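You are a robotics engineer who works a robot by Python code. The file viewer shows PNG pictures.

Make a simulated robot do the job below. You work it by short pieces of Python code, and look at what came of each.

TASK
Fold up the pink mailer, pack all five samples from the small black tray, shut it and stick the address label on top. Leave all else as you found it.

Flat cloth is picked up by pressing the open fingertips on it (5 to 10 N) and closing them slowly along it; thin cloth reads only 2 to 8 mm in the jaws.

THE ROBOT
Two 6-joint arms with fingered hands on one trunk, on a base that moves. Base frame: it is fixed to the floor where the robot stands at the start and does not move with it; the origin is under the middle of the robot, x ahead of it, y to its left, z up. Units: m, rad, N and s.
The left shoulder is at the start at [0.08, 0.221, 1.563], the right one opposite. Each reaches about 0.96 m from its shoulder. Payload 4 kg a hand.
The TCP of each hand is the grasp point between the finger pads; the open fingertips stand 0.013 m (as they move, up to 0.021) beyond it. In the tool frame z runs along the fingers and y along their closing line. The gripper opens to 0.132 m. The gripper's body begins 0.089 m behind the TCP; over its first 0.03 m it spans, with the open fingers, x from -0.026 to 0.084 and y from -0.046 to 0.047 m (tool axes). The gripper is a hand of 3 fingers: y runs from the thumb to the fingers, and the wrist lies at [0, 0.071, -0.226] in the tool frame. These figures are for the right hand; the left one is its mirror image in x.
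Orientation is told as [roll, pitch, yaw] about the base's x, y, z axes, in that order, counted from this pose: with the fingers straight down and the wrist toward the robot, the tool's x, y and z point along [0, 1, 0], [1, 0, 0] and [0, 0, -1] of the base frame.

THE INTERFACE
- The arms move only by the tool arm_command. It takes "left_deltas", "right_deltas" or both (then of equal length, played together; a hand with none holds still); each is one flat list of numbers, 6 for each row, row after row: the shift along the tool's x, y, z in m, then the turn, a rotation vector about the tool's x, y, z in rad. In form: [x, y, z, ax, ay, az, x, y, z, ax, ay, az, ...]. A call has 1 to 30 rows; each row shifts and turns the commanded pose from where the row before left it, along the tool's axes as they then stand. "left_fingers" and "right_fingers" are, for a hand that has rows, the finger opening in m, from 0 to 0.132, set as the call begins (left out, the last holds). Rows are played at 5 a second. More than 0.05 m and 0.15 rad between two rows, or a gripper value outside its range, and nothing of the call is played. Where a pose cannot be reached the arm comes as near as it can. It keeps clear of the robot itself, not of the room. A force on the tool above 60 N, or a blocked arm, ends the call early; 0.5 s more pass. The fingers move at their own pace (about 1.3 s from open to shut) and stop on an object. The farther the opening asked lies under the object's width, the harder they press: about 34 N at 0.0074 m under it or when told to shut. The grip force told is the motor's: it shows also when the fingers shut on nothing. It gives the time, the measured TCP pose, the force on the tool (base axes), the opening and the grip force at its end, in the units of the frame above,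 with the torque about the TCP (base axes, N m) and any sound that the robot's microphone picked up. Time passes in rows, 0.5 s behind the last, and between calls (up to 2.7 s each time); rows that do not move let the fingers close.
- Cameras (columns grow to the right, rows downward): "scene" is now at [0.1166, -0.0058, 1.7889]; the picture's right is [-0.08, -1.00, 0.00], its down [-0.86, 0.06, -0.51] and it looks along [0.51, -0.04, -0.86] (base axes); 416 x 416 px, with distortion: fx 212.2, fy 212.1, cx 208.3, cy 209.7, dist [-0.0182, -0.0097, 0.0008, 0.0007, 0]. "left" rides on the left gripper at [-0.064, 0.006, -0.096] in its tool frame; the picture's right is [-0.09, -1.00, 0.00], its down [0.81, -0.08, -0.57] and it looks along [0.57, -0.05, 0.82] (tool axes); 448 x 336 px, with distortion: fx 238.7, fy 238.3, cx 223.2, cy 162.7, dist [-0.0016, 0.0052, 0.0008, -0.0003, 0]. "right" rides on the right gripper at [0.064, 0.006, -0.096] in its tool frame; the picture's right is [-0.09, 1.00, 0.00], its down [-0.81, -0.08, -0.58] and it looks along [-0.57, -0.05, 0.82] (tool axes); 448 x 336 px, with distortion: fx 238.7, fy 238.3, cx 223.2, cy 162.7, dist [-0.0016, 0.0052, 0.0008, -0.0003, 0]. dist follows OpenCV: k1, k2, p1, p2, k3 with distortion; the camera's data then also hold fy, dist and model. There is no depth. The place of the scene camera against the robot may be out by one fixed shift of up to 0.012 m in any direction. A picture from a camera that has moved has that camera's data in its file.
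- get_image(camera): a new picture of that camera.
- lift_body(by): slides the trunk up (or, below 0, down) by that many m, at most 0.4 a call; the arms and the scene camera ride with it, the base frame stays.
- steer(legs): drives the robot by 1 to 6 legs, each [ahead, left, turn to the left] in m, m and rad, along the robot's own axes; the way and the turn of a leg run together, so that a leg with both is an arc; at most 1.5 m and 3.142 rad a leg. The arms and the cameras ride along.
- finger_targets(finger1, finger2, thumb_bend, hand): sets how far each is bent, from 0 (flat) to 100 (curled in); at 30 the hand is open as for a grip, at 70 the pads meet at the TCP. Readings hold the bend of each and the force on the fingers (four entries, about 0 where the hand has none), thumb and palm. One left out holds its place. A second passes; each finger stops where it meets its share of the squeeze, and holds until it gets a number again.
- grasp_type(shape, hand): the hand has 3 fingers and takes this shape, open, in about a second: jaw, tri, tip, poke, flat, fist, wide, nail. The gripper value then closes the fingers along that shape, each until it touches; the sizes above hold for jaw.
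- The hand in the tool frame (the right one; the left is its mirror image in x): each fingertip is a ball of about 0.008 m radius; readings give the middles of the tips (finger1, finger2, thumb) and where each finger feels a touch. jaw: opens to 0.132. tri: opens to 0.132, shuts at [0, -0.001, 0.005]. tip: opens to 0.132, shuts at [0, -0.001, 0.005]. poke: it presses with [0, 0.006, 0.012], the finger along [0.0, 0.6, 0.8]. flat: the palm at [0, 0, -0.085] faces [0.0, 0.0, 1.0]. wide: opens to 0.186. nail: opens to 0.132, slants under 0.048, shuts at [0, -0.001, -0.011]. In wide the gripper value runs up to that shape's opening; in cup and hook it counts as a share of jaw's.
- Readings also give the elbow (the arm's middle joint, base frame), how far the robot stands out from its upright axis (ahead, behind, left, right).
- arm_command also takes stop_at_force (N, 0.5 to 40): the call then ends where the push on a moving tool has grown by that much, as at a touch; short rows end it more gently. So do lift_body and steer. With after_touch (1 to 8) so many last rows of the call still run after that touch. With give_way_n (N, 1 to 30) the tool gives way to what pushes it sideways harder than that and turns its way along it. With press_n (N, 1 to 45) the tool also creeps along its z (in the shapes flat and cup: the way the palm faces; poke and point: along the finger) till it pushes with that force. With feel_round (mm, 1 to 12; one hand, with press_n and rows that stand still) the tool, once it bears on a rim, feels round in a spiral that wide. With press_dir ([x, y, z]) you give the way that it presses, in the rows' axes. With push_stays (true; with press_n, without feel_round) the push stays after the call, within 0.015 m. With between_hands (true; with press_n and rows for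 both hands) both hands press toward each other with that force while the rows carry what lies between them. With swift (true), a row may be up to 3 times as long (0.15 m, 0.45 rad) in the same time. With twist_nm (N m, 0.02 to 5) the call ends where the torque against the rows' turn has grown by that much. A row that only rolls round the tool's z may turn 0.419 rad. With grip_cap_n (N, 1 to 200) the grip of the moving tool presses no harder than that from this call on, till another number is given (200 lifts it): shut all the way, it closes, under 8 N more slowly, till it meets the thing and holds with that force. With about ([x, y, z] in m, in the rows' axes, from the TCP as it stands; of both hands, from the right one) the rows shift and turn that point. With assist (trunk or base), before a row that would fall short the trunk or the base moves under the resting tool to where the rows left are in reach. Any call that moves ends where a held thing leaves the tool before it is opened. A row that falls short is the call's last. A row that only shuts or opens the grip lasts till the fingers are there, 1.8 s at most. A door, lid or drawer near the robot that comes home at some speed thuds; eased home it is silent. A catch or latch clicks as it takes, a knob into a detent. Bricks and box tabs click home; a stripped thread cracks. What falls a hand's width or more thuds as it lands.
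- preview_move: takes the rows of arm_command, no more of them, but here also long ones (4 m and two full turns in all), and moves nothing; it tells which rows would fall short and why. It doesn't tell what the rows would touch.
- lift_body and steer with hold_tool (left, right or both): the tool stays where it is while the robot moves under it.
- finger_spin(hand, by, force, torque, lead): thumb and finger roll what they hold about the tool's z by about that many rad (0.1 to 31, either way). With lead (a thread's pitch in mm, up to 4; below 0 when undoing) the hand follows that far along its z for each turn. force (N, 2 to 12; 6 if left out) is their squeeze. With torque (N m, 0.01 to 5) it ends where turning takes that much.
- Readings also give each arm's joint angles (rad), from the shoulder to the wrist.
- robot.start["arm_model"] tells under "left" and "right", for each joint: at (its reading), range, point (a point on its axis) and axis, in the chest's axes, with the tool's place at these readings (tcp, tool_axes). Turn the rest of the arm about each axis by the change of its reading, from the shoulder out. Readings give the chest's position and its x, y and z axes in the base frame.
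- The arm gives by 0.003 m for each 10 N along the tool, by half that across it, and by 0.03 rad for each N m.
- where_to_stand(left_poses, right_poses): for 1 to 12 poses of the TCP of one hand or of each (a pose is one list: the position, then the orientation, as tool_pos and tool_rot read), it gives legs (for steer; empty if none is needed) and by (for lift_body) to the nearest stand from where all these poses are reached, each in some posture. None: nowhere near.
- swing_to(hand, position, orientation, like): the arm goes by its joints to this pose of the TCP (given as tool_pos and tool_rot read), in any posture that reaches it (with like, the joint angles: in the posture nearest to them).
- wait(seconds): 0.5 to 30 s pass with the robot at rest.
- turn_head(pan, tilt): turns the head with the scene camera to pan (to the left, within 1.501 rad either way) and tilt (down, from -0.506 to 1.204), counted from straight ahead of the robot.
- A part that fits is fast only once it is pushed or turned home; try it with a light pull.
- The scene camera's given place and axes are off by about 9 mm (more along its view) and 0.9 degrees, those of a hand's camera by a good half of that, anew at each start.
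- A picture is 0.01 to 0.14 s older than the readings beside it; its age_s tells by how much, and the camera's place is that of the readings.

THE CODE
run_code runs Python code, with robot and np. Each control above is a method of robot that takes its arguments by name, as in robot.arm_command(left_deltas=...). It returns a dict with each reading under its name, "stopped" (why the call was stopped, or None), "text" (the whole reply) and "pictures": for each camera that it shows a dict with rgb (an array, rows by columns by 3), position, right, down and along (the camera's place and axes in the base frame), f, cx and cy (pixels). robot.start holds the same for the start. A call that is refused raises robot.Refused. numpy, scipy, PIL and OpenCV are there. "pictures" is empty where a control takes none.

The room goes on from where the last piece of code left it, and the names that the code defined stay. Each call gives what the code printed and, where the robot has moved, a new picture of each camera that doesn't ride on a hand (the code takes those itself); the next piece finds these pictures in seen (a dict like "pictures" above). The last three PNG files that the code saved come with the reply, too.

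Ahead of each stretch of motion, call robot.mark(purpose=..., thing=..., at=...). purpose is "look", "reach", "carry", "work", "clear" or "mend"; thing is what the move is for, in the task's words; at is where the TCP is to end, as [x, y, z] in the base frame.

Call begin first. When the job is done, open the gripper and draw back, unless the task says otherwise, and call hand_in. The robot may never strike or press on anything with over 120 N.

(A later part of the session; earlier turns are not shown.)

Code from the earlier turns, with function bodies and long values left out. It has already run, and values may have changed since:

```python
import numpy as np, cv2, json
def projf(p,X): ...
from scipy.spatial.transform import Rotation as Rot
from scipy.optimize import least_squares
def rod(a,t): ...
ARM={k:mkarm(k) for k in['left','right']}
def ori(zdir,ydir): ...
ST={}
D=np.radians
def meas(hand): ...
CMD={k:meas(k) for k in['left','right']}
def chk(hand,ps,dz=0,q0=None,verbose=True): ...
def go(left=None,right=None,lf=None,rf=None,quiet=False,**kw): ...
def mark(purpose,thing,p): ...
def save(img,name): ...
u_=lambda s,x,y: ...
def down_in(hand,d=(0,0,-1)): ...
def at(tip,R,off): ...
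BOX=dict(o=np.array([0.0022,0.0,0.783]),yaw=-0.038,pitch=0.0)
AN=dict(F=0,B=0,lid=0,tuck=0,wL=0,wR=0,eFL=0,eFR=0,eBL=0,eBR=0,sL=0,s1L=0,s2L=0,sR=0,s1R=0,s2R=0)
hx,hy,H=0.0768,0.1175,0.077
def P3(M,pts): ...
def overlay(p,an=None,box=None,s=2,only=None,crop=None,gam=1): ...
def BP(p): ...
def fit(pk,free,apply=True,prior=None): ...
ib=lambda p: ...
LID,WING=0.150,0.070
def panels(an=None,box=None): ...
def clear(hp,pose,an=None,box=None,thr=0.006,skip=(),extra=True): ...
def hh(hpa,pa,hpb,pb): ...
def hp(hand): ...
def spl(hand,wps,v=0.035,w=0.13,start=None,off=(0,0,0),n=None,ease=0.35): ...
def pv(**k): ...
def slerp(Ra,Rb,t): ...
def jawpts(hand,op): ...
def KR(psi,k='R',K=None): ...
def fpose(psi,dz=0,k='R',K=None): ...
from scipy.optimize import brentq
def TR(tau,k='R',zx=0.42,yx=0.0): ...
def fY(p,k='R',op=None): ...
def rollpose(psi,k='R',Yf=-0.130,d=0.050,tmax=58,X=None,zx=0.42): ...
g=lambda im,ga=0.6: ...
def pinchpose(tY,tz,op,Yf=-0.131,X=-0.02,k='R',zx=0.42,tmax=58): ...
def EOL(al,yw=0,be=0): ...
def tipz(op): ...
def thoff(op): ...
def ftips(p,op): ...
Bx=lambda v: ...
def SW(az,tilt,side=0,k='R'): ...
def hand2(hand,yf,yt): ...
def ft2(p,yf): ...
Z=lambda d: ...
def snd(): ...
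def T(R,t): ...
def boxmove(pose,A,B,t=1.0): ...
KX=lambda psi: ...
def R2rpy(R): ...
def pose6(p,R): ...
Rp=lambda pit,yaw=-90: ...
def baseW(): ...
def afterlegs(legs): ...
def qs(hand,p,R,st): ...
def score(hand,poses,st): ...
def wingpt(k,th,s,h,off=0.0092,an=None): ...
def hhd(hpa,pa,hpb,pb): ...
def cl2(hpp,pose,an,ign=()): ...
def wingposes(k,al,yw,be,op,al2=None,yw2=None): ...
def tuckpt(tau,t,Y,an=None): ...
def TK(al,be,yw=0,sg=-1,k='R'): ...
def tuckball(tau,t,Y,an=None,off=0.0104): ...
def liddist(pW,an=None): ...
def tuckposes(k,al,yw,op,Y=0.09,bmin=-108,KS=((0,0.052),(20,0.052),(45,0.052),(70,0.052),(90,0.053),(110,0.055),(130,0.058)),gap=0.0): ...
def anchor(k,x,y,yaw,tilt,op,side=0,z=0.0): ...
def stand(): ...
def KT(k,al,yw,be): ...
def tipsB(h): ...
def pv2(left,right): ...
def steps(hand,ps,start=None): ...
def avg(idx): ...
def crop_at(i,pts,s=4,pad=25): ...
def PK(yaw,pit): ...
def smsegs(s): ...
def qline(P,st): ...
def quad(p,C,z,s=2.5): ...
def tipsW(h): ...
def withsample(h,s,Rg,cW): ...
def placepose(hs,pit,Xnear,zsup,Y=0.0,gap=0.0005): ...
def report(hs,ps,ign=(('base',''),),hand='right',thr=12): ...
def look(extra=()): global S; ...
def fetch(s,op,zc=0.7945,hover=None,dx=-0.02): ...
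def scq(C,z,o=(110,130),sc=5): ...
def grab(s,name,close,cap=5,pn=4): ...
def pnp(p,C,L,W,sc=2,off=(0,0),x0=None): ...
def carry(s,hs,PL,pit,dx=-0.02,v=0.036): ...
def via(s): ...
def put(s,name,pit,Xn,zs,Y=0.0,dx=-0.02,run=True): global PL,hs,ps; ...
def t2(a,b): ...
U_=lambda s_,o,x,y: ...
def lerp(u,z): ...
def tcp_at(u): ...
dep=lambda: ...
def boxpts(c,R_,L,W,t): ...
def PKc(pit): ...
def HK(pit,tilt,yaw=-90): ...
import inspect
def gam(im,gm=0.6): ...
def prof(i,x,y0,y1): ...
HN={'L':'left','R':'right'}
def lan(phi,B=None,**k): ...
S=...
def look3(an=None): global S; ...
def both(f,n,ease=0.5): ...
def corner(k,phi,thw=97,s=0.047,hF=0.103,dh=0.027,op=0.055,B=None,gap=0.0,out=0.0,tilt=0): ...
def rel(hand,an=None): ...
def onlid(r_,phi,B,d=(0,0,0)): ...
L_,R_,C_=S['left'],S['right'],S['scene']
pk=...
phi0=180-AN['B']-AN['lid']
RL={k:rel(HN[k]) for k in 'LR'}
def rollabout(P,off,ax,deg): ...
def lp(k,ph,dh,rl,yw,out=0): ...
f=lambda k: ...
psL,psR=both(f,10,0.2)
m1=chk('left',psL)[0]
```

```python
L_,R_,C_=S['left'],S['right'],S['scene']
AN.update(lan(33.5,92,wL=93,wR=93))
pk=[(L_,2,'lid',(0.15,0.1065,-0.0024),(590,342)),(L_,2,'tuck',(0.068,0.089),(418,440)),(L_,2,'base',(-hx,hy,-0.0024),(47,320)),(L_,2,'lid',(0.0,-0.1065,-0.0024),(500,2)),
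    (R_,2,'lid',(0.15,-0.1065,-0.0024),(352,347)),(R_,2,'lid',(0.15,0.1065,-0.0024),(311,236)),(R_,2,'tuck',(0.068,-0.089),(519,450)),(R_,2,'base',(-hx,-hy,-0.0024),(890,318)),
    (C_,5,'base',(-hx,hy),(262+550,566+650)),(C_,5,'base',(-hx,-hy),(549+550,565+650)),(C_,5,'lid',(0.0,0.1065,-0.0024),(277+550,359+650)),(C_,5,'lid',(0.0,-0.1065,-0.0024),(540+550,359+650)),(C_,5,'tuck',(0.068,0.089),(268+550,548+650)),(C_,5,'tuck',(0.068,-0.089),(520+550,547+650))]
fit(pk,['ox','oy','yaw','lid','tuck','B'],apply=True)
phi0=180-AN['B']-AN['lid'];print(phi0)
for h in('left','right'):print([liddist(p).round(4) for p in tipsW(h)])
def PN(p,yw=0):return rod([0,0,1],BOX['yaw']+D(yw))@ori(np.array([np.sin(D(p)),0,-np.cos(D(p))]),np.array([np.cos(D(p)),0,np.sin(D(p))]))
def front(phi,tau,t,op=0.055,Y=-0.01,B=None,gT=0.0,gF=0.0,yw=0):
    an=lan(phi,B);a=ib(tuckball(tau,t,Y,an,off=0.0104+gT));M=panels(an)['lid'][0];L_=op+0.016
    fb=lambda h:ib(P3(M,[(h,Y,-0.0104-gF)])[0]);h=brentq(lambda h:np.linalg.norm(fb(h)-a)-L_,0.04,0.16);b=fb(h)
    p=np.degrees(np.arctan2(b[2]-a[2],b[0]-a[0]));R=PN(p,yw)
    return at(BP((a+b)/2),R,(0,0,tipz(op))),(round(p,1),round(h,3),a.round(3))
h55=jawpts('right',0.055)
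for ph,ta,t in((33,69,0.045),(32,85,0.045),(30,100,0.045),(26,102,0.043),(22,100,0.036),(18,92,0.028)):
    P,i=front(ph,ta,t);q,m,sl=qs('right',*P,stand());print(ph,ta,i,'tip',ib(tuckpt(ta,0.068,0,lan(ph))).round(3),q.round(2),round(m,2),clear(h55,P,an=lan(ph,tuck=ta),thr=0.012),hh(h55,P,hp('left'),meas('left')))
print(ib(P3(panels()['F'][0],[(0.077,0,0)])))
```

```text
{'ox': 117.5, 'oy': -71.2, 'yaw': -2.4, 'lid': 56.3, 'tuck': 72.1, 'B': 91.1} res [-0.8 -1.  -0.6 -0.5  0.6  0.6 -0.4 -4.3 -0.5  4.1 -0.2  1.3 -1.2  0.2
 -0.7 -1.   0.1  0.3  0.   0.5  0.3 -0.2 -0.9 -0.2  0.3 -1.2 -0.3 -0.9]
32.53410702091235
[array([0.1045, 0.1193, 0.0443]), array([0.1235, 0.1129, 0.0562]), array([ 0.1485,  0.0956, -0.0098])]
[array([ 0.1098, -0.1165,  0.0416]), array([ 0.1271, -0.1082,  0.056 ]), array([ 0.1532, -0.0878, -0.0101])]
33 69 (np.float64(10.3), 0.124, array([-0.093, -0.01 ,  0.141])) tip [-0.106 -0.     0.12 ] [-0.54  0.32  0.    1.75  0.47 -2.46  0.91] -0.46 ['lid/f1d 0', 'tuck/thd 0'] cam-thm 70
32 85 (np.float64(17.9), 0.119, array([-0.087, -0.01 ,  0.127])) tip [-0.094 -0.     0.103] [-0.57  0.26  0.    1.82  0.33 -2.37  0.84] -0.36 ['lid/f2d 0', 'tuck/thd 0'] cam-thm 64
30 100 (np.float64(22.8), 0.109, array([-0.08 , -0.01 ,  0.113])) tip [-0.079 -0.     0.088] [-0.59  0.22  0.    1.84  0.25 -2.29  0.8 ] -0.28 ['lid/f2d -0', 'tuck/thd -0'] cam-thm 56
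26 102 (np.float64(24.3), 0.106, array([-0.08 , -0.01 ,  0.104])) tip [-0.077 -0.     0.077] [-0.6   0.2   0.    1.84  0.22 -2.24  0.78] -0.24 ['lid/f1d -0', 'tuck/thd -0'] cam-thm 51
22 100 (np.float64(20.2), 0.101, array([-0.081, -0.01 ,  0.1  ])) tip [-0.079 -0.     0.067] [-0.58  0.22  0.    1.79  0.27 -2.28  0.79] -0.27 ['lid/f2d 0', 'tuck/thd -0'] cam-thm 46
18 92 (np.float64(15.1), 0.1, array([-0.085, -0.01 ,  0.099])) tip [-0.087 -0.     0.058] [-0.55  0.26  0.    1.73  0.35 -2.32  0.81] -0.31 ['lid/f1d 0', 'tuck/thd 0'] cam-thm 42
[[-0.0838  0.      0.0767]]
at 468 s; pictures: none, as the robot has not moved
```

```python
OPF=0.036
def fthumb(x,z,p=47,Y=-0.012,op=OPF,yw=0):return at(BP((x,Y,z)),PN(p,yw),thoff(op))
def ffing(phi,h,p=47,Y=-0.012,op=OPF,B=None,g_=0.0,yw=0):
    M=panels(lan(phi,B))['lid'][0];return at(P3(M,[(h,Y,-0.0104-g_)])[0],PN(p,yw),(0,op/2+0.008,tipz(op)))
def tau_of(P,phi,B=None,op=OPF):
    c=P[0]+P[1]@thoff(op);l=liddist(c,lan(phi,B));d=np.array([l[0]-LID,l[2]]);r_=np.linalg.norm(d)
    ta=np.degrees(np.arctan2(d[1],d[0])+np.arcsin(0.0104/r_));return round(ta,1),round(np.sqrt(r_**2-0.0104**2),3),ib(c)[[0,2]].round(3),ib(tuckpt(ta,0.068,0,lan(phi,B)))[[0,2]].round(3)
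h36=jawpts('right',OPF)
for ph,h,p in((31,0.135,50),(29,0.131,49),(25,0.129,48),(22,0.128,46),(19,0.134,45),(12,0.142,45),(0,0.142,45)):
    P=ffing(ph,h,p);q,m,sl=qs('right',*P,stand());t_=tau_of(P,ph);print(ph,t_,'B87:',tau_of(P,ph,87)[3],q.round(2),round(m,2),clear(h36,P,an=lan(ph,tuck=min(t_[0],115) if ph>15 else 92),thr=0.012))
P0=fthumb(-0.103,0.150,50);print(qs('right',*P0,stand()),clear(h36,P0,thr=0.02),np.degrees(Rot.from_matrix(CMD['right'][1].T@P0[1]).magnitude()))
Rc=CMD['right'][1];pc=CMD['right'][0]
wps=[(pc+Bx((0,-0.012,0.006)),Rc),(pc+Bx((-0.015,-0.05,0.022)),slerp(Rc,P0[1],0.08)),(BP((-0.10,-0.15,0.185)),slerp(Rc,P0[1],0.42)),(BP((-0.115,-0.08,0.195)),slerp(Rc,P0[1],0.75)),P0]
psR=spl('right',wps,v=0.034,w=0.135,ease=0.3);report(h36,psR,ign=(),thr=20);print(pv(right=psR))
print([hh(h36,P,hp('left'),meas('left')) for P in psR[-8:]])
```

```text
31 (np.float64(114.0), np.float64(0.04), array([-0.069,  0.116]), array([-0.063,  0.087])) B87: [-0.066  0.089] [-0.78 -0.02  0.    2.04 -0.13 -1.9   0.79] 0.1 ['lid/f1d -0', 'tuck/thd -0']
29 (np.float64(116.0), np.float64(0.04), array([-0.068,  0.11 ]), array([-0.061,  0.082])) B87: [-0.064  0.083] [-0.77 -0.02  0.    2.03 -0.12 -1.91  0.79] 0.1 ['lid/f1d 0', 'tuck/thd -1']
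25 (np.float64(113.6), np.float64(0.038), array([-0.072,  0.102]), array([-0.064,  0.072])) B87: [-0.068  0.073] [-0.77 -0.02  0.    2.01 -0.1  -1.9   0.8 ] 0.11 ['lid/f1d 0', 'tuck/thd 0']
22 (np.float64(109.7), np.float64(0.036), array([-0.076,  0.097]), array([-0.068,  0.065])) B87: [-0.072  0.066] [-0.76 -0.02  0.    2.   -0.08 -1.92  0.8 ] 0.09 ['lid/f1d 0', 'tuck/thd -0']
19 (np.float64(95.7), np.float64(0.035), array([-0.085,  0.094]), array([-0.083,  0.06 ])) B87: [-0.087  0.063] [-0.77 -0.03  0.    2.01 -0.06 -1.93  0.81] 0.08 ['F/thd 8', 'lid/f2d 0', 'tuck/thd -0']
12 (np.float64(74.0), np.float64(0.038), array([-0.098,  0.08 ]), array([-0.104,  0.049])) B87: [-0.106  0.053] [-0.8  -0.06  0.    2.   -0.06 -1.89  0.84] 0.12 ['F/thd 4', 'lid/f2d -0', 'tuck/f1d 5']
0 (np.float64(58.0), np.float64(0.038), array([-0.103,  0.051]), array([-0.112,  0.02 ])) B87: [-0.113  0.025] [-0.81 -0.09  0.    1.94 -0.06 -1.8   0.86] 0.2 ['F/thd 12', 'lid/f1d -0', 'tuck/f1d 5']
(array([-0.8575, -0.0394,  0.    ,  2.1721, -0.1489, -2.0233,  0.8495]), np.float64(-0.016209569303596627), np.float64(0.31777220657148064)) ['tuck/thd 17'] 142.39994682962492
  0 [-0.051 -0.124  0.142] (-2.7, 'lid/thd') []
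  1 [-0.059 -0.146  0.15 ] (19.1, 'lid/thd') []
  21 [-0.09  -0.012  0.173] (16.7, 'tuck/thd') []
n 22 (np.float64(0.025), 0.133)
right n 22 min margin -0.08 at 11 max step 0.14 q end [-0.86 -0.03  0.    2.17 -0.15 -2.02  0.85]
{'right': 'right hand would fall short: row 9, 10, 11, 14, 16, 18 (row 9: joint 5 at its end (1 is at the shoulder); short by 0.003 m and 0.07 rad; the last pose is in reach with the trunk moved by 0.05 m; with assist the robot looks for a place from which the rows are in reach)\nright fingertips at the last pose, as now bent (base frame): [[0.662, 0.068, 0.98], [0.656, 0.045, 0.981], [0.613, 0.073, 0.925]]'}
['thd-thd 179', 'thd-thd 169', 'f1d-thd 157', 'f1d-thd 142', 'f1d-thd 128', 'f1d-thd 113', 'f1d-thd 99', 'f1d-thd 86']
at 468 s; pictures: scene
```

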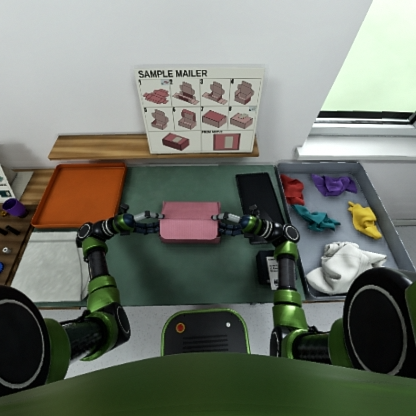

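```python
def PF(p,lam,sw=1):
    y=np.array([np.cos(D(p)),0,np.sin(D(p))])*sw;z=np.cos(D(lam))*np.array([0,1.,0])+np.sin(D(lam))*np.array([np.sin(D(p)),0,-np.cos(D(p))])
    return rod([0,0,1],BOX['yaw'])@ori(z,y)
print(ST['right_joint angles'],ARM['right']['rng'].round(2).tolist())
st=stand()
for sw in(1,-1):
  for p in(35,48):
    for lam in(20,35,50,65,80):
        R=PF(p,lam,sw);o=[]
        for c in((-0.085,-0.04,0.17),(-0.055,-0.04,0.125),(-0.085,-0.04,0.07)):
            q,m,sl=qs('right',BP(c),R,st);o.append(round(m,2))
        print(sw,p,lam,o,q.round(2),'turn',round(np.degrees(Rot.from_matrix(CMD['right'][1].T@R).magnitude())),'wrist',(BP(c)+R@[0,0.071,-0.226]).round(3))
```

```text
[0.248, -0.173, 0.0, 1.63, 1.922, -1.557, 1.396] [[-1.87, 1.87], [-1.15, 2.16], [0.0, 0.0], [0.03, 2.57], [-2.86, 2.86], [-2.01, 2.01], [-3.0, 3.0]]
1 35 20 [np.float64(-0.05), np.float64(0.02), np.float64(0.12)] [-0.01 -0.08  0.    1.62  0.9  -1.88 -0.6 ] turn 125 wrist [ 0.036 -0.32   0.957]
1 35 35 [np.float64(-0.01), np.float64(0.07), np.float64(0.2)] [-0.1  -0.16  0.    1.83  0.75 -1.81 -0.32] turn 125 wrist [ 0.007 -0.292  0.999]
1 35 50 [np.float64(-0.02), np.float64(0.08), np.float64(0.24)] [-0.24 -0.2   0.    1.96  0.57 -1.77 -0.02] turn 127 wrist [-0.016 -0.251  1.035]
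1 35 65 [np.float64(-0.07), np.float64(0.04), np.float64(0.21)] [-0.41 -0.18  0.    2.03  0.37 -1.79  0.3 ] turn 129 wrist [-0.032 -0.201  1.061]
1 35 80 [np.float64(-0.18), np.float64(-0.04), np.float64(0.13)] [-0.58 -0.12  0.    2.01  0.18 -1.88  0.59] turn 132 wrist [-0.04  -0.144  1.076]
1 48 20 [np.float64(0.08), np.float64(0.16), np.float64(0.27)] [-0.01 -0.15  0.    1.69  0.84 -1.73 -0.77] turn 137 wrist [ 0.012 -0.319  0.957]
1 48 35 [np.float64(0.17), np.float64(0.26), np.float64(0.4)] [-0.12 -0.25  0.    1.88  0.69 -1.61 -0.48] turn 137 wrist [-0.026 -0.291  0.992]
1 48 50 [np.float64(0.22), np.float64(0.32), np.float64(0.49)] [-0.29 -0.3   0.    2.01  0.48 -1.52 -0.13] turn 137 wrist [-0.056 -0.249  1.021]
1 48 65 [np.float64(0.18), np.float64(0.3), np.float64(0.49)] [-0.49 -0.3   0.    2.07  0.23 -1.52  0.27] turn 138 wrist [-0.078 -0.199  1.042]
1 48 80 [np.float64(0.06), np.float64(0.2), np.float64(0.38)] [-0.68 -0.23  0.    2.05  0.01 -1.63  0.62] turn 140 wrist [-0.089 -0.142  1.054]
-1 35 20 [np.float64(0.62), np.float64(0.83), np.float64(0.76)] [-0.05 -0.32  0.    1.59  2.1  -0.83  1.88] turn 55 wrist [-0.08  -0.316  0.875]
-1 35 35 [np.float64(0.45), np.float64(0.64), np.float64(0.73)] [-0.19 -0.43  0.    1.8   2.01 -0.47  1.82] turn 56 wrist [-0.109 -0.287  0.918]
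-1 35 50 [np.float64(0.29), np.float64(-0.08), np.float64(0.63)] [-0.42 -0.47  0.    1.93  1.66 -0.04  2.04] turn 60 wrist [-0.132 -0.246  0.954]
-1 35 65 [np.float64(0.28), np.float64(0.45), np.float64(0.57)] [-0.67 -0.45  0.    1.99 -1.14 -0.43 -1.59] turn 67 wrist [-0.149 -0.196  0.98 ]
-1 35 80 [np.float64(0.32), np.float64(0.47), np.float64(0.59)] [-0.86 -0.36  0.    1.98 -1.19 -0.84 -1.72] turn 76 wrist [-0.156 -0.139  0.994]
-1 48 20 [np.float64(0.69), np.float64(0.71), np.float64(0.59)] [-0.05 -0.3   0.    1.5   2.27 -1.    1.57] turn 43 wrist [-0.083 -0.315  0.851]
-1 48 35 [np.float64(0.52), np.float64(0.7), np.float64(0.46)] [-0.21 -0.42  0.    1.7   2.4  -0.64  1.31] turn 45 wrist [-0.121 -0.287  0.886]
-1 48 50 [np.float64(-0.01), np.float64(0.11), np.float64(-0.24)] [-0.46 -0.49  0.    1.83 -3.1  -0.32  0.41] turn 51 wrist [-0.151 -0.245  0.916]
-1 48 65 [np.float64(0.37), np.float64(0.54), np.float64(0.68)] [-0.75 -0.47  0.    1.88 -1.9  -0.51 -0.92] turn 60 wrist [-0.173 -0.195  0.937]
-1 48 80 [np.float64(0.4), np.float64(0.56), np.float64(0.71)] [-0.96 -0.38  0.    1.86 -1.62 -0.89 -1.35] turn 71 wrist [-0.183 -0.138  0.949]
at 468 s; pictures: none, as the robot has not moved
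```

```python
RF=PF(50,55);YF=-0.025
FT=[np.array([s_*0.012,OPF/2+0.008,tipz(OPF)]) for s_ in(1,-1)]
def fthumb(x,z,R=None,Y=YF,op=OPF):return at(BP((x,Y,z)),RF if R is None else R,thoff(op))
def ffing(phi,h,R=None,Y=YF,op=OPF,B=None,g_=0.0):
    R=RF if R is None else R;M=panels(lan(phi,B))['lid'][0]
    F_=[np.array([s_*0.012,op/2+0.008,tipz(op)]) for s_ in(1,-1)];f_=max(F_,key=lambda t:(R@t)@M[:3,2])
    P=at(P3(M,[(h,Y,-0.0104-g_)])[0],R,f_);return (P[0]+Bx((0,Y-ib(P[0]+R@thoff(op))[1],0)),R)
for ph,h in((31,0.131),(29,0.128),(25,0.125),(22,0.125),(19,0.131),(12,0.14),(0,0.14)):
    P=ffing(ph,h);q,m,sl=qs('right',*P,stand());t_=tau_of(P,ph);print(ph,t_,'B87:',tau_of(P,ph,87)[3],round(m,2),clear(h36,P,an=lan(ph,tuck=min(t_[0],115) if ph>15 else 92),thr=0.012))
P0=fthumb(-0.099,0.150);print(qs('right',*P0,stand()),clear(h36,P0,thr=0.02))
for fr in((0.06,0.35,0.72),(0.1,0.5,0.85)):
  for zz in(0.165,):
    wps=[(pc+Bx((0,-0.012,0.006)),Rc),(pc+Bx((-0.01,-0.05,0.018)),slerp(Rc,P0[1],fr[0])),(BP((-0.085,-0.165,zz)),slerp(Rc,P0[1],fr[1])),(BP((-0.10,-0.095,0.185)),slerp(Rc,P0[1],fr[2])),P0]
    psR=spl('right',wps,v=0.034,w=0.135,ease=0.3);report(h36,psR,ign=(),thr=20);print(pv(right=psR))
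```

```text
31 (np.float64(110.9), np.float64(0.039), array([-0.07 ,  0.118]), array([-0.066,  0.088])) B87: [-0.07  0.09] 0.33 ['lid/f2d 0', 'tuck/thd 0']
29 (np.float64(112.9), np.float64(0.038), array([-0.07 ,  0.113]), array([-0.064,  0.082])) B87: [-0.068  0.084] 0.35 ['lid/f2d 0', 'tuck/thd 0']
25 (np.float64(113.1), np.float64(0.037), array([-0.072,  0.104]), array([-0.064,  0.072])) B87: [-0.068  0.074] 0.37 ['lid/f2d 0', 'tuck/thd 0']
22 (np.float64(110.0), np.float64(0.036), array([-0.075,  0.098]), array([-0.067,  0.065])) B87: [-0.072  0.066] 0.39 ['lid/f2d -0', 'tuck/thd -0']
19 (np.float64(97.1), np.float64(0.035), array([-0.084,  0.094]), array([-0.082,  0.06 ])) B87: [-0.086  0.062] 0.41 ['F/thd 8', 'lid/f2d -0', 'tuck/thd 0']
12 (np.float64(73.4), np.float64(0.037), array([-0.098,  0.081]), array([-0.105,  0.049])) B87: [-0.106  0.054] 0.44 ['F/thd 5', 'lid/f2d -0', 'tuck/f2d 6']
0 (np.float64(56.9), np.float64(0.037), array([-0.103,  0.052]), array([-0.113,  0.021])) B87: [-0.114  0.025] 0.51 ['F/thd 11', 'lid/f2d -0', 'tuck/f2d 6']
(array([-0.4043, -0.2531,  0.    ,  2.2902,  0.3772, -1.7462,  0.1493]), np.float64(0.26088220199558765), np.float64(0.3536468631052009)) ['lid/f2d 19', 'tuck/thd 14']
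  0 [-0.051 -0.124  0.142] (-2.4, 'lid/thd') []
  20 [-0.089 -0.037  0.176] (19.9, 'tuck/thd') []
  21 [-0.086 -0.028  0.173] (14.1, 'tuck/thd') []
n 22 (np.float64(0.027), 0.13)
right n 22 min margin -0.12 at 10 max step 0.11 q end [-0.41 -0.25  0.    2.29  0.37 -1.74  0.16]
{'right': 'right hand would fall short: row 8, 9, 10, 11 (row 8: joint 5 at its end (1 is at the shoulder); short by 0.004 m and 0.105 rad; another posture of the arm reaches the last pose; with assist the robot looks for a place from which the rows are in reach)\nright fingertips at the last pose, as now bent (base frame): [[0.656, 0.054, 0.985], [0.661, 0.032, 0.976], [0.612, 0.058, 0.925]]'}
  0 [-0.051 -0.122  0.141] (-3.7, 'lid/thd') []
  1 [-0.054 -0.14   0.147] (12.3, 'lid/thd') []
  21 [-0.086 -0.028  0.173] (14.1, 'tuck/thd') []
n 22 (np.float64(0.02), 0.129)
right n 22 min margin -0.18 at 12 max step 0.10 q end [-0.41 -0.25  0.    2.29  0.37 -1.74  0.16]
{'right': 'right hand would fall short: row 8, 9, 10, 11, 12, 13, 15 (row 8: joint 5 at its end (1 is at the shoulder); short by 0.004 m and 0.122 rad; another posture of the arm reaches the last pose; with assist the robot looks for a place from which the rows are in reach)\nright fingertips at the last pose, as now bent (base frame): [[0.656, 0.054, 0.985], [0.661, 0.032, 0.976], [0.613, 0.058, 0.925]]'}
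at 468 s; pictures: scene
```

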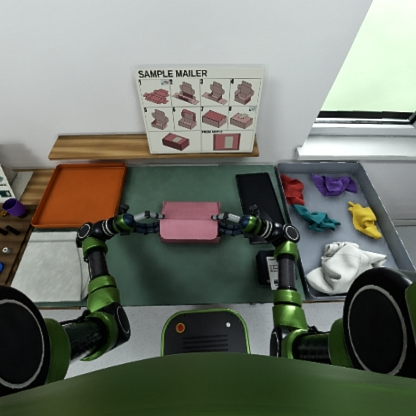

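```python
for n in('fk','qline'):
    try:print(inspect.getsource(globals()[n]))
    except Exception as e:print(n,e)
for bump in(10,18,26):
    mid=lambda t:rod([0,0,1],-D(bump)*np.sin(np.pi*t))@slerp(Rc,P0[1],t)
    wps=[(pc+Bx((0,-0.012,0.008)),Rc),(pc+Bx((-0.01,-0.05,0.02)),mid(0.06)),(BP((-0.075,-0.165,0.168)),mid(0.3)),(BP((-0.095,-0.13,0.18)),mid(0.55)),(BP((-0.10,-0.08,0.185)),mid(0.8)),P0]
    psR=spl('right',wps,v=0.034,w=0.135,ease=0.3);report(h36,psR,ign=(),thr=20);print(bump,pv(right=psR)['right'][:150])
    print('lowest wrist',min((P[0]+P[1]@[0,0.071,-0.226])[2] for P in psR).round(3))
```

```text
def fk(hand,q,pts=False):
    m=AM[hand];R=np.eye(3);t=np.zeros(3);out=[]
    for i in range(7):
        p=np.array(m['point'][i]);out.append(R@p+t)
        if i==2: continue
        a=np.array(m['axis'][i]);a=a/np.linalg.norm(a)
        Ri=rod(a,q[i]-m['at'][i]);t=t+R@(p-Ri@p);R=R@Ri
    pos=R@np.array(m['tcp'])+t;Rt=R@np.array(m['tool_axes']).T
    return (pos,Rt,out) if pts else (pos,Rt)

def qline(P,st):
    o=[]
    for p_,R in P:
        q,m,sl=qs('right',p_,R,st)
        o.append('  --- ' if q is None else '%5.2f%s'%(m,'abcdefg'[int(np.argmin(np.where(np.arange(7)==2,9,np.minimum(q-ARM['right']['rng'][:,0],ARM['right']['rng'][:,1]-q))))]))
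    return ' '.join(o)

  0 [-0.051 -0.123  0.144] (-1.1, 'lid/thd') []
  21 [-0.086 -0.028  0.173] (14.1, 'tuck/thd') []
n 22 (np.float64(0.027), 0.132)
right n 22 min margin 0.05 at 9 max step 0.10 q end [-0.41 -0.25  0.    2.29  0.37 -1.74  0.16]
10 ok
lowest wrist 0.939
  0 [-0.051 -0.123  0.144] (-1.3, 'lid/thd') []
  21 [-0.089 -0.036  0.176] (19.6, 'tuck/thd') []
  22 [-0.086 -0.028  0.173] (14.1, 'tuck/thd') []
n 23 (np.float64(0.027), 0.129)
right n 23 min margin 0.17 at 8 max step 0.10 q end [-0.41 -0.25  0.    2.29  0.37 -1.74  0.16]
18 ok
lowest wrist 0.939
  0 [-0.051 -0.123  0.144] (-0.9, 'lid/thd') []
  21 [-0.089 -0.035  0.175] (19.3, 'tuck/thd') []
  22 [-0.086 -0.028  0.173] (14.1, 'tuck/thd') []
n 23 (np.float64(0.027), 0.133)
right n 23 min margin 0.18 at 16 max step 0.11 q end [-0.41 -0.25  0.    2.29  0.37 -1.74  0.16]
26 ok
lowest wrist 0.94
at 468 s; pictures: scene
```

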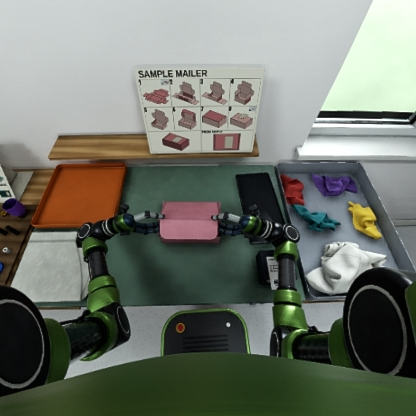

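```python
bump=18
mid=lambda t:rod([0,0,1],-D(bump)*np.sin(np.pi*t))@slerp(Rc,P0[1],t)
wps=[(pc+Bx((0,-0.010,0.006)),Rc),(pc+Bx((-0.01,-0.05,0.02)),mid(0.06)),(BP((-0.075,-0.165,0.168)),mid(0.3)),(BP((-0.095,-0.13,0.18)),mid(0.55)),(BP((-0.10,-0.08,0.185)),mid(0.8)),P0]
psR=spl('right',wps,v=0.034,w=0.135,ease=0.3);m=report(hp('right'),psR,ign=(),thr=20);ok=pv(right=psR);print(ok)
if ok['right']=='ok':
    mark('reach','mailer front flap',P0[0]);r=go(right=psR);look3()
```

```text
0 [-0.051 -0.124  0.143] (8.1, 'lid/thd') []
  21 [-0.089 -0.036  0.176] (18.5, 'tuck/thd') []
  22 [-0.086 -0.028  0.173] (12.5, 'tuck/thd') []
n 23 (np.float64(0.027), 0.129)
right n 23 min margin 0.17 at 8 max step 0.10 q end [-0.41 -0.25  0.    2.29  0.37 -1.74  0.16]
{'right': 'ok'}
left W [0.0749 0.0411 0.9136] err [ 0.9 -1.7 -0.6] 0.004 F [0.5 0.3 0.7] open 0.0547 grip 0.0 ff [0.1, 0.7, 0.1, 0.0, 1.1, 0.0]
right W [ 0.0302 -0.0961  0.9578] err [-0.5 -0.4  2.6] 0.007 F [0.2 0.5 0.8] open 0.0556 grip 0.0 ff [0.0, 0.0, 0.0, 0.0, 0.1, 0.0]
  > right joints allow a turn about the tool's z of: [2.618, -3.142]
t 472.9
at 473 s; pictures: scene, a.png, b.png, c.png
```

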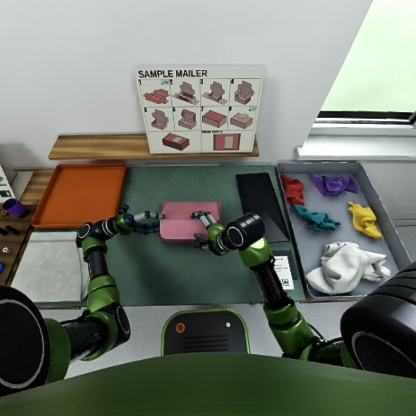

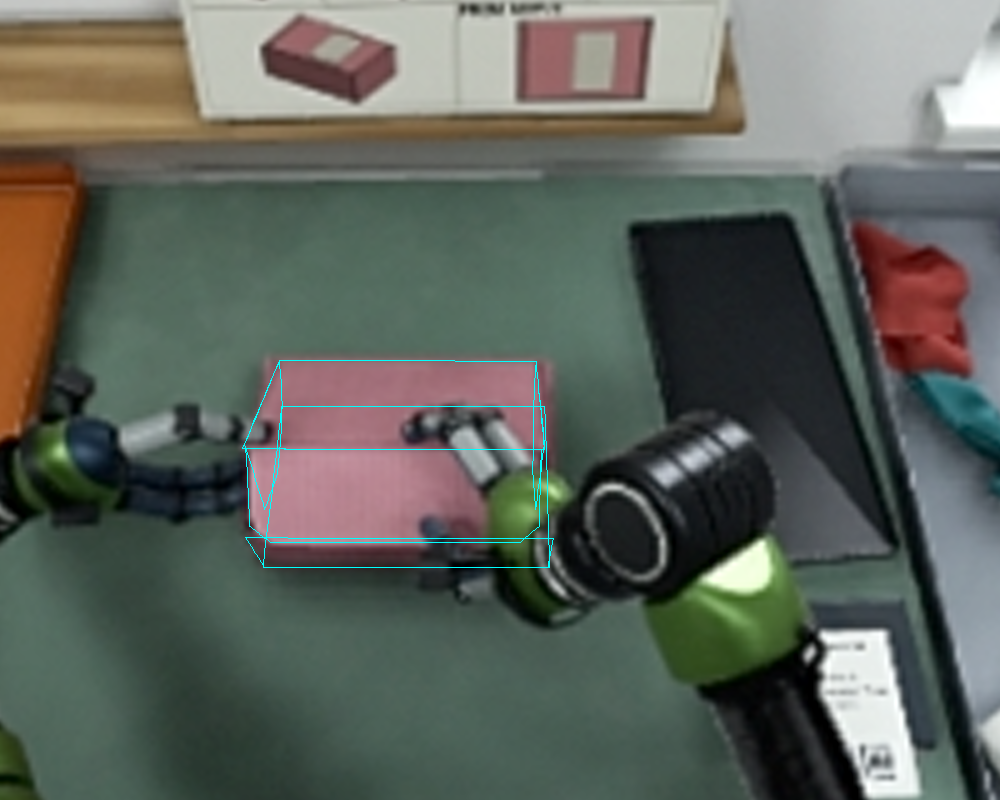

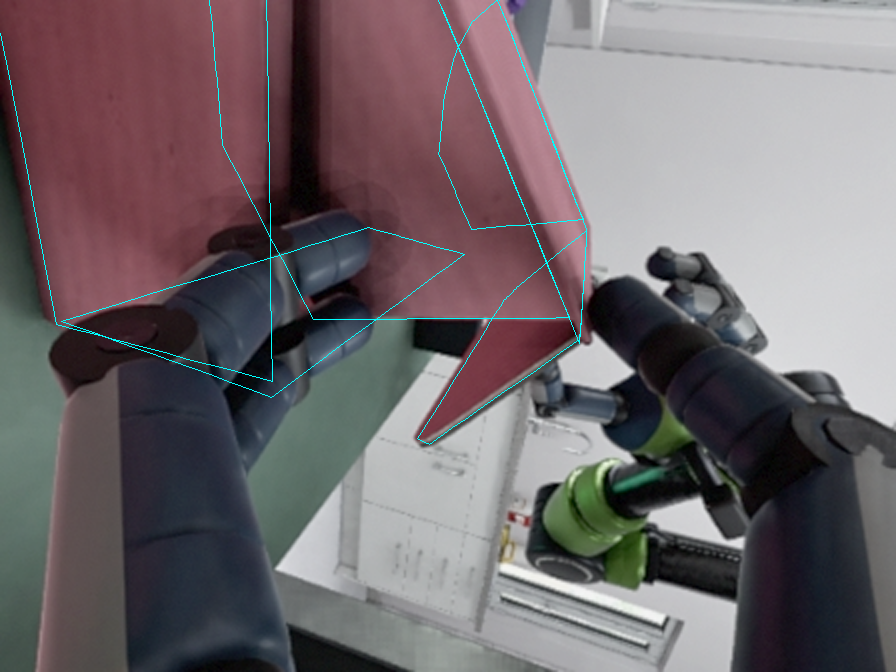

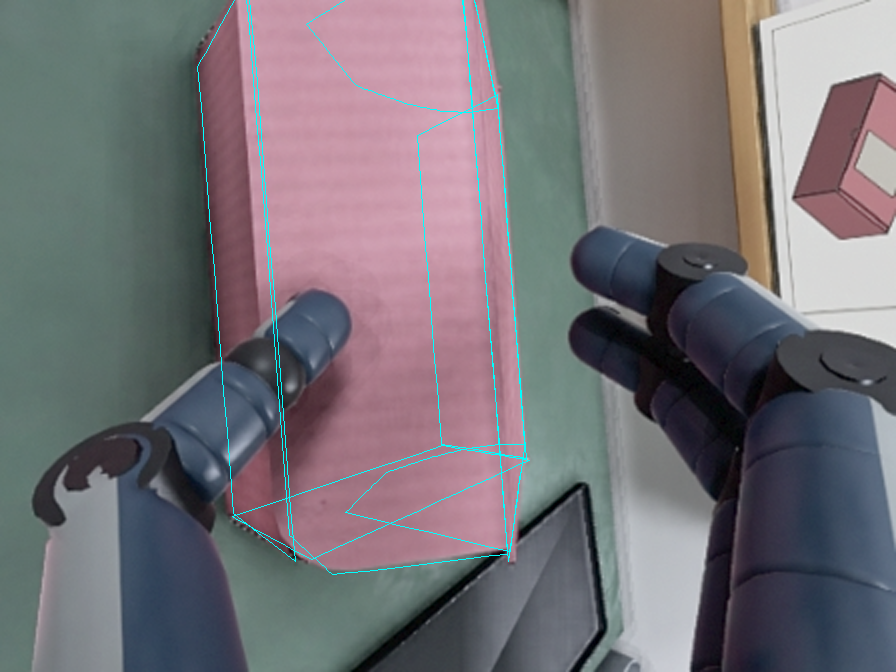

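```python
wps=[fthumb(-0.094,0.138),fthumb(-0.083,0.125),ffing(30.5,0.131),ffing(27.5,0.127)]
psR=spl('right',wps,n=8,ease=0.5);m=chk('right',psR)[0];ok=pv(right=psR);print(ok,steps('right',psR))
if ok['right']=='ok':
    mark('work','mailer front flap',psR[-1][0]);r=go(right=psR,rf=OPF,stop_at_force=7)
    t_=tau_of(meas('right'),28);print(t_,ST['right_touch']);look3(lan(28,tuck=t_[0]))
```

```text
right n 8 min margin 0.28 at 0 max step 0.03 q end [-0.37 -0.22  0.    2.14  0.38 -1.65  0.07]
{'right': 'ok'} (np.float64(0.009), 0.0)
left W [0.0748 0.0412 0.9134] err [ 0.8 -1.6 -0.8] 0.005 F [-1.6  0.1  0.2] open 0.0548 grip 0.0 ff [0.1, 0.4, 0.1, 0.1, 0.0, 0.0]
right W [ 0.0584 -0.0981  0.9155] err [-0.1 -1.3  0.9] 0.005 F [-0.8 -1.2  1.6] open 0.0365 grip 0.1 ff [0.1, 1.2, 0.1, 0.0, 1.3, 0.1]
  > right joints allow a turn about the tool's z of: [2.793, -2.967]
t 475.6
(np.float64(112.4), np.float64(0.038), array([-0.071,  0.11 ]), array([-0.065,  0.08 ])) [None, [-0.0124, 0.021, 0.0068], [-0.0048, -0.0306, 0.0152]]
at 476 s; pictures: scene, a.png, b.png, c.png
```

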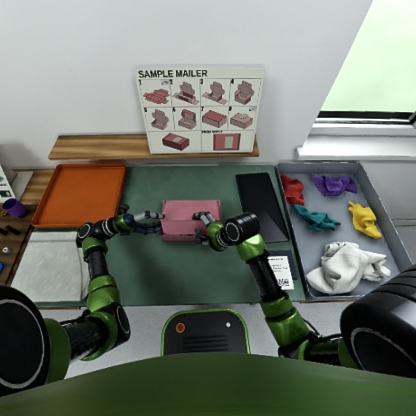

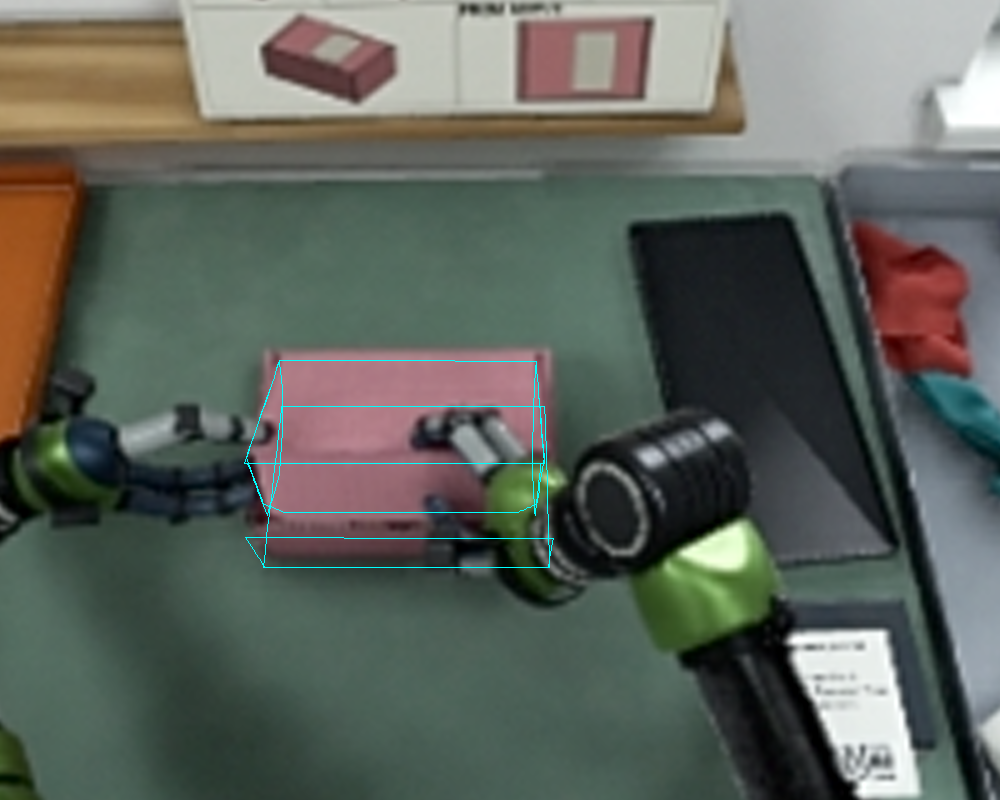

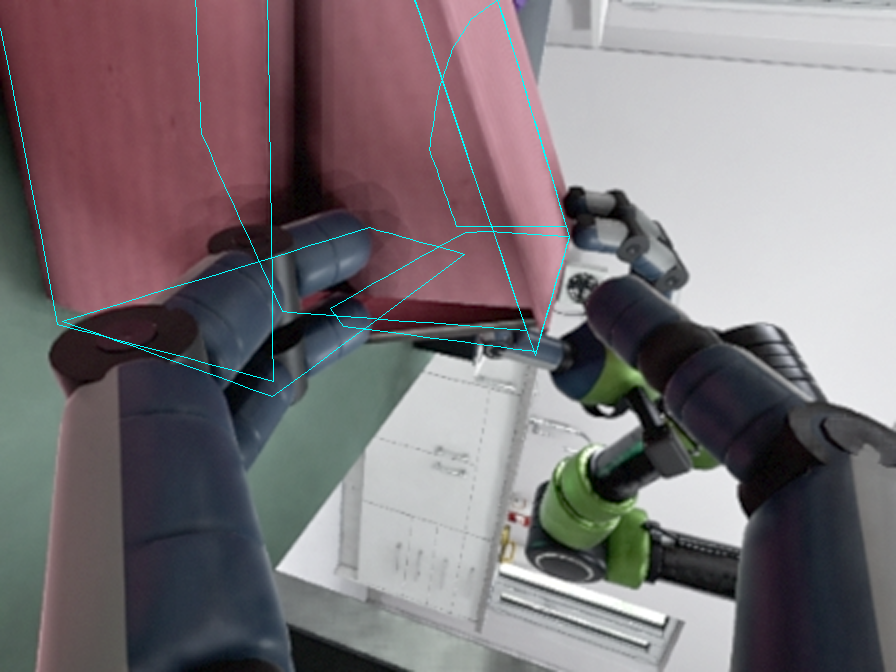

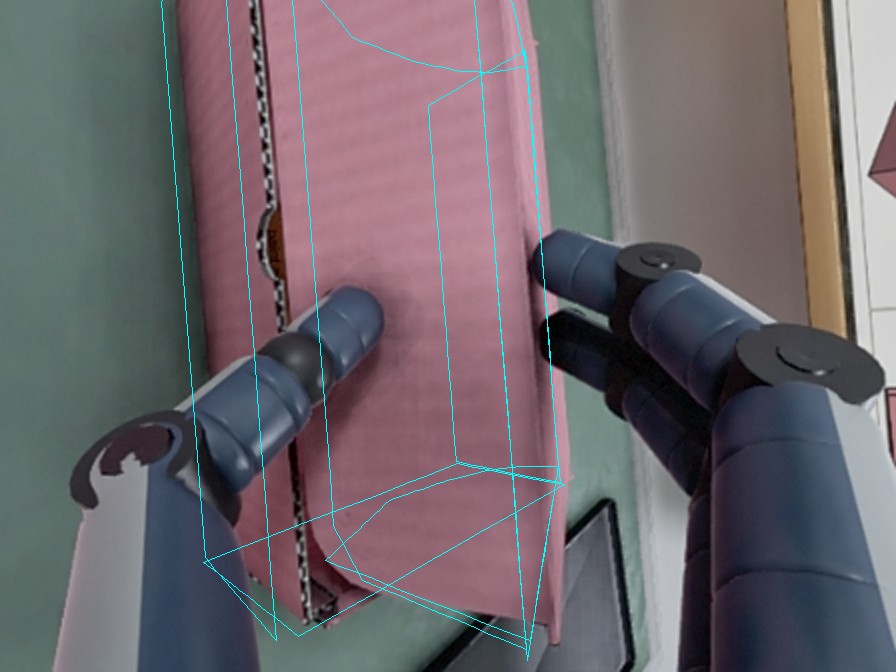

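```python
L_,R_,C_=S['left'],S['right'],S['scene']
AN.update(lan(28,90,tuck=100));BOX['o'][0]+=0.011
def fitl(pk,lines,free,apply=True):
    """fit with points and line points: (pic,scale,panel,a,b,(x,y))"""
    key={'ox':(0,1000),'oy':(1,1000)}
    def unpack(x):
        an={};b=dict(o=BOX['o'].copy(),yaw=BOX['yaw'],pitch=0.)
        for k,v in zip(free,x):
            if k in key:b['o'][key[k][0]]=v/1000
            elif k=='yaw':b['yaw']=D(v)
            else:an[k]=v
        return an,b
    x0=np.array([BOX['o'][key[k][0]]*1000 if k in key else np.degrees(BOX['yaw']) if k=='yaw' else AN[k] for k in free],float)
    def f(x):
        Pn=panels(*unpack(x));o=[]
        for p,s,n,l,uv in pk:o+=list(projf(p,P3(Pn[n][0],l))[0]-np.array(u_(s,*uv)))
        for p,s,n,a,b,uv in lines:
            A_,B_=projf(p,P3(Pn[n][0],[a,b]));d=(B_-A_)/np.linalg.norm(B_-A_);e=np.array(u_(s,*uv))-A_;o.append(d[0]*e[1]-d[1]*e[0])
        return np.r_[o,(x-x0)/30]
    s=least_squares(f,x0,loss='soft_l1',f_scale=2);an,b=unpack(s.x)
    print({k:round(float(v),1) for k,v in zip(free,s.x)},'res',f(s.x)[:2*len(pk)+len(lines)].round(1))
    if apply:AN.update(an);BOX.update(b)
t2_=-0.0012
pk=[(L_,2,'lid',(0.15,0.1065,-0.0024),(546,326)),(L_,2,'base',(-hx,hy,-0.0024),(57,298)),(R_,2,'lid',(0.15,-0.1065,-0.0024),(557,641)),(R_,2,'F',(0.077,0.116,t2_),(307,622)),
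    (C_,5,'base',(-hx,hy),(263+550,555+650)),(C_,5,'B',(0.077,0.116,-0.0024),(264+550,350+650)),(C_,5,'B',(0.077,-0.116,-0.0024),(550+550,350+650))]
ln=[(R_,2,'F',(0.077,-0.05,t2_),(0.077,0.1,t2_),(256,20)),(R_,2,'F',(0.077,-0.05,t2_),(0.077,0.1,t2_),(270,190)),(R_,2,'tuck',(0.068,0.05,0),(0.068,-0.08,0),(283,240)),(R_,2,'tuck',(0.068,0.05,0),(0.068,-0.08,0),(306,490)),
    (R_,2,'base',(-hx-0.002,0.05,0),(-hx-0.002,-0.1,0),(176,10)),(R_,2,'base',(-hx-0.002,0.05,0),(-hx-0.002,-0.1,0),(207,360)),(L_,2,'tuck',(0.0,0.104,t2_),(0.056,0.103,t2_),(375,340)),(R_,2,'tuck',(0.0,-0.104,t2_),(0.056,-0.103,t2_),(380,592))]
fitl(pk,ln,['ox','oy','yaw','F','B','lid','tuck'])
phi0=180-AN['B']-AN['lid'];print(phi0,'tip',ib(tuckpt(AN['tuck'],0.068,0)).round(4),'wall top inner',ib(P3(panels()['F'][0],[(0.077,0,0)])[0]).round(4),tau_of(meas('right'),phi0))
print(tipsB('right'),tipsB('left'))
save(overlay(R_,s=2,gam=0.7,only=['lid','tuck','F']),'c.png');save(overlay(L_,s=2,gam=0.7,only=['lid','tuck','F','wL']),'b.png')
save(overlay(C_,s=8,crop=(140,180,240,260),gam=0.7,only=[]),'a.png')
```

```text
{'ox': 125.8, 'oy': -71.5, 'yaw': -1.9, 'F': 86.4, 'B': 90.7, 'lid': 61.8, 'tuck': 96.7} res [-0.7 -0.6 -4.2  0.1 -1.6 -0.5  0.4  1.3  0.3  0.8  0.9 -0.  -0.8 -0.3
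 -0.1  0.2  2.8  2.1  0.1 -0.2  4.4  4.1]
27.461488839618383 tip [-0.0825 -0.      0.083 ] wall top inner [-0.0816  0.      0.0768] (np.float64(99.6), np.float64(0.041), array([-0.08,  0.11]), array([-0.079,  0.082]))
[array([-0.0515, -0.0163,  0.1547]), array([-0.0391, -0.0354,  0.1468]), array([-0.0816, -0.0261,  0.1093])] [array([-0.044 ,  0.1201,  0.0956]), array([-0.0658,  0.1143,  0.0942]), array([-0.0529,  0.095 ,  0.1646])]
at 476 s; pictures: c.png, b.png, a.png
```

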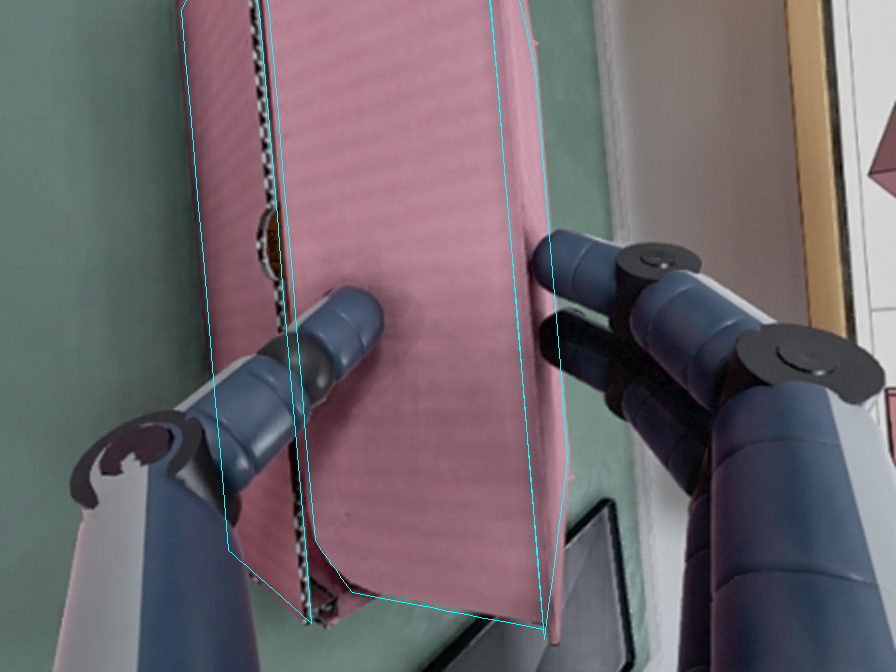

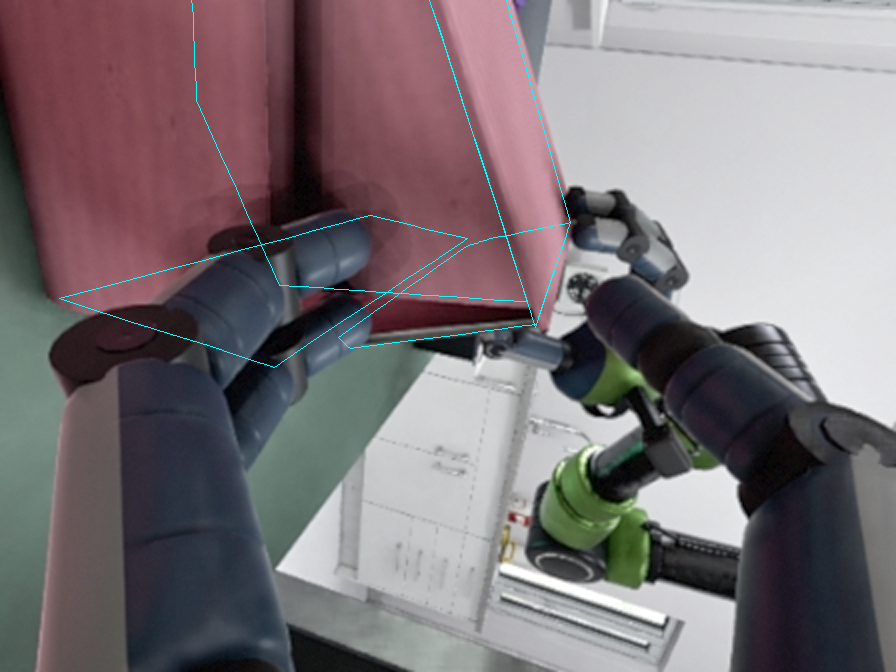

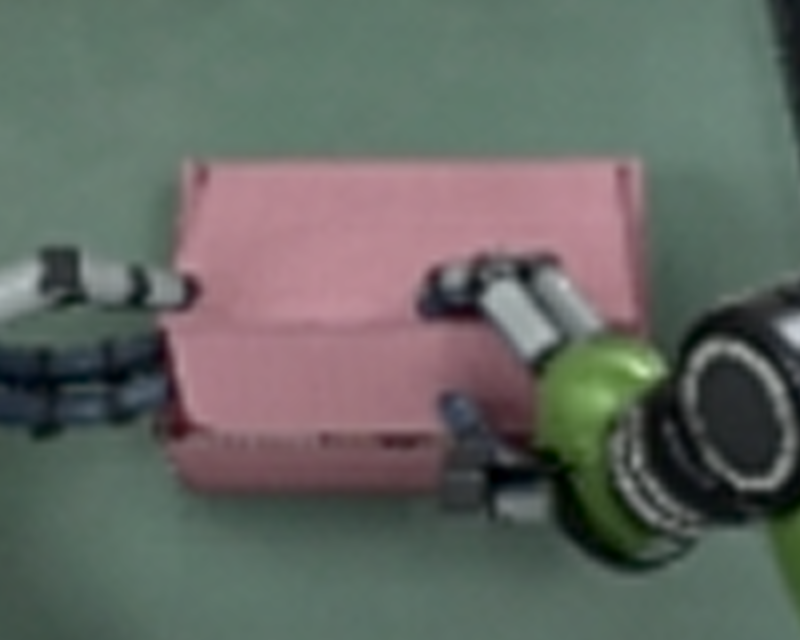

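```python
pL=(CMD['left'][0]+Bx((0,0.003,0)),CMD['left'][1])
mark('work','mailer side wall',pL[0]+[0,0,-0.006])
r=go(left=[pL]*4,press_n=6,press_dir=down_in('left'),push_stays=True);CMD['left']=meas('left')
print(ST['left_touch'],tipsB('left'));look3()
```

```text
left W [0.0755 0.0453 0.9076] err [ 1.4 -0.5 -6.6] 0.006 F [ 0.3  0.2 -0.6] open 0.0546 grip 0.0 ff [0.1, 0.1, 0.1, 0.1, 0.0, 0.0]
right W [ 0.0589 -0.098   0.9153] err [ 0.4 -1.2  0.7] 0.005 F [1.2 0.5 1.5] open 0.0362 grip 0.0 ff [0.1, 1.7, 0.0, 0.1, 1.4, 0.0]
  > left joints allow a turn about the tool's z of: [0.175, -1.396]
t 477.0
[None, [0.0082, 0.0352, 0.0152], None] [array([-0.0435,  0.1244,  0.0898]), array([-0.0656,  0.1176,  0.0896]), array([-0.0524,  0.0991,  0.1588])]
at 477 s; pictures: scene, a.png, b.png, c.png
```

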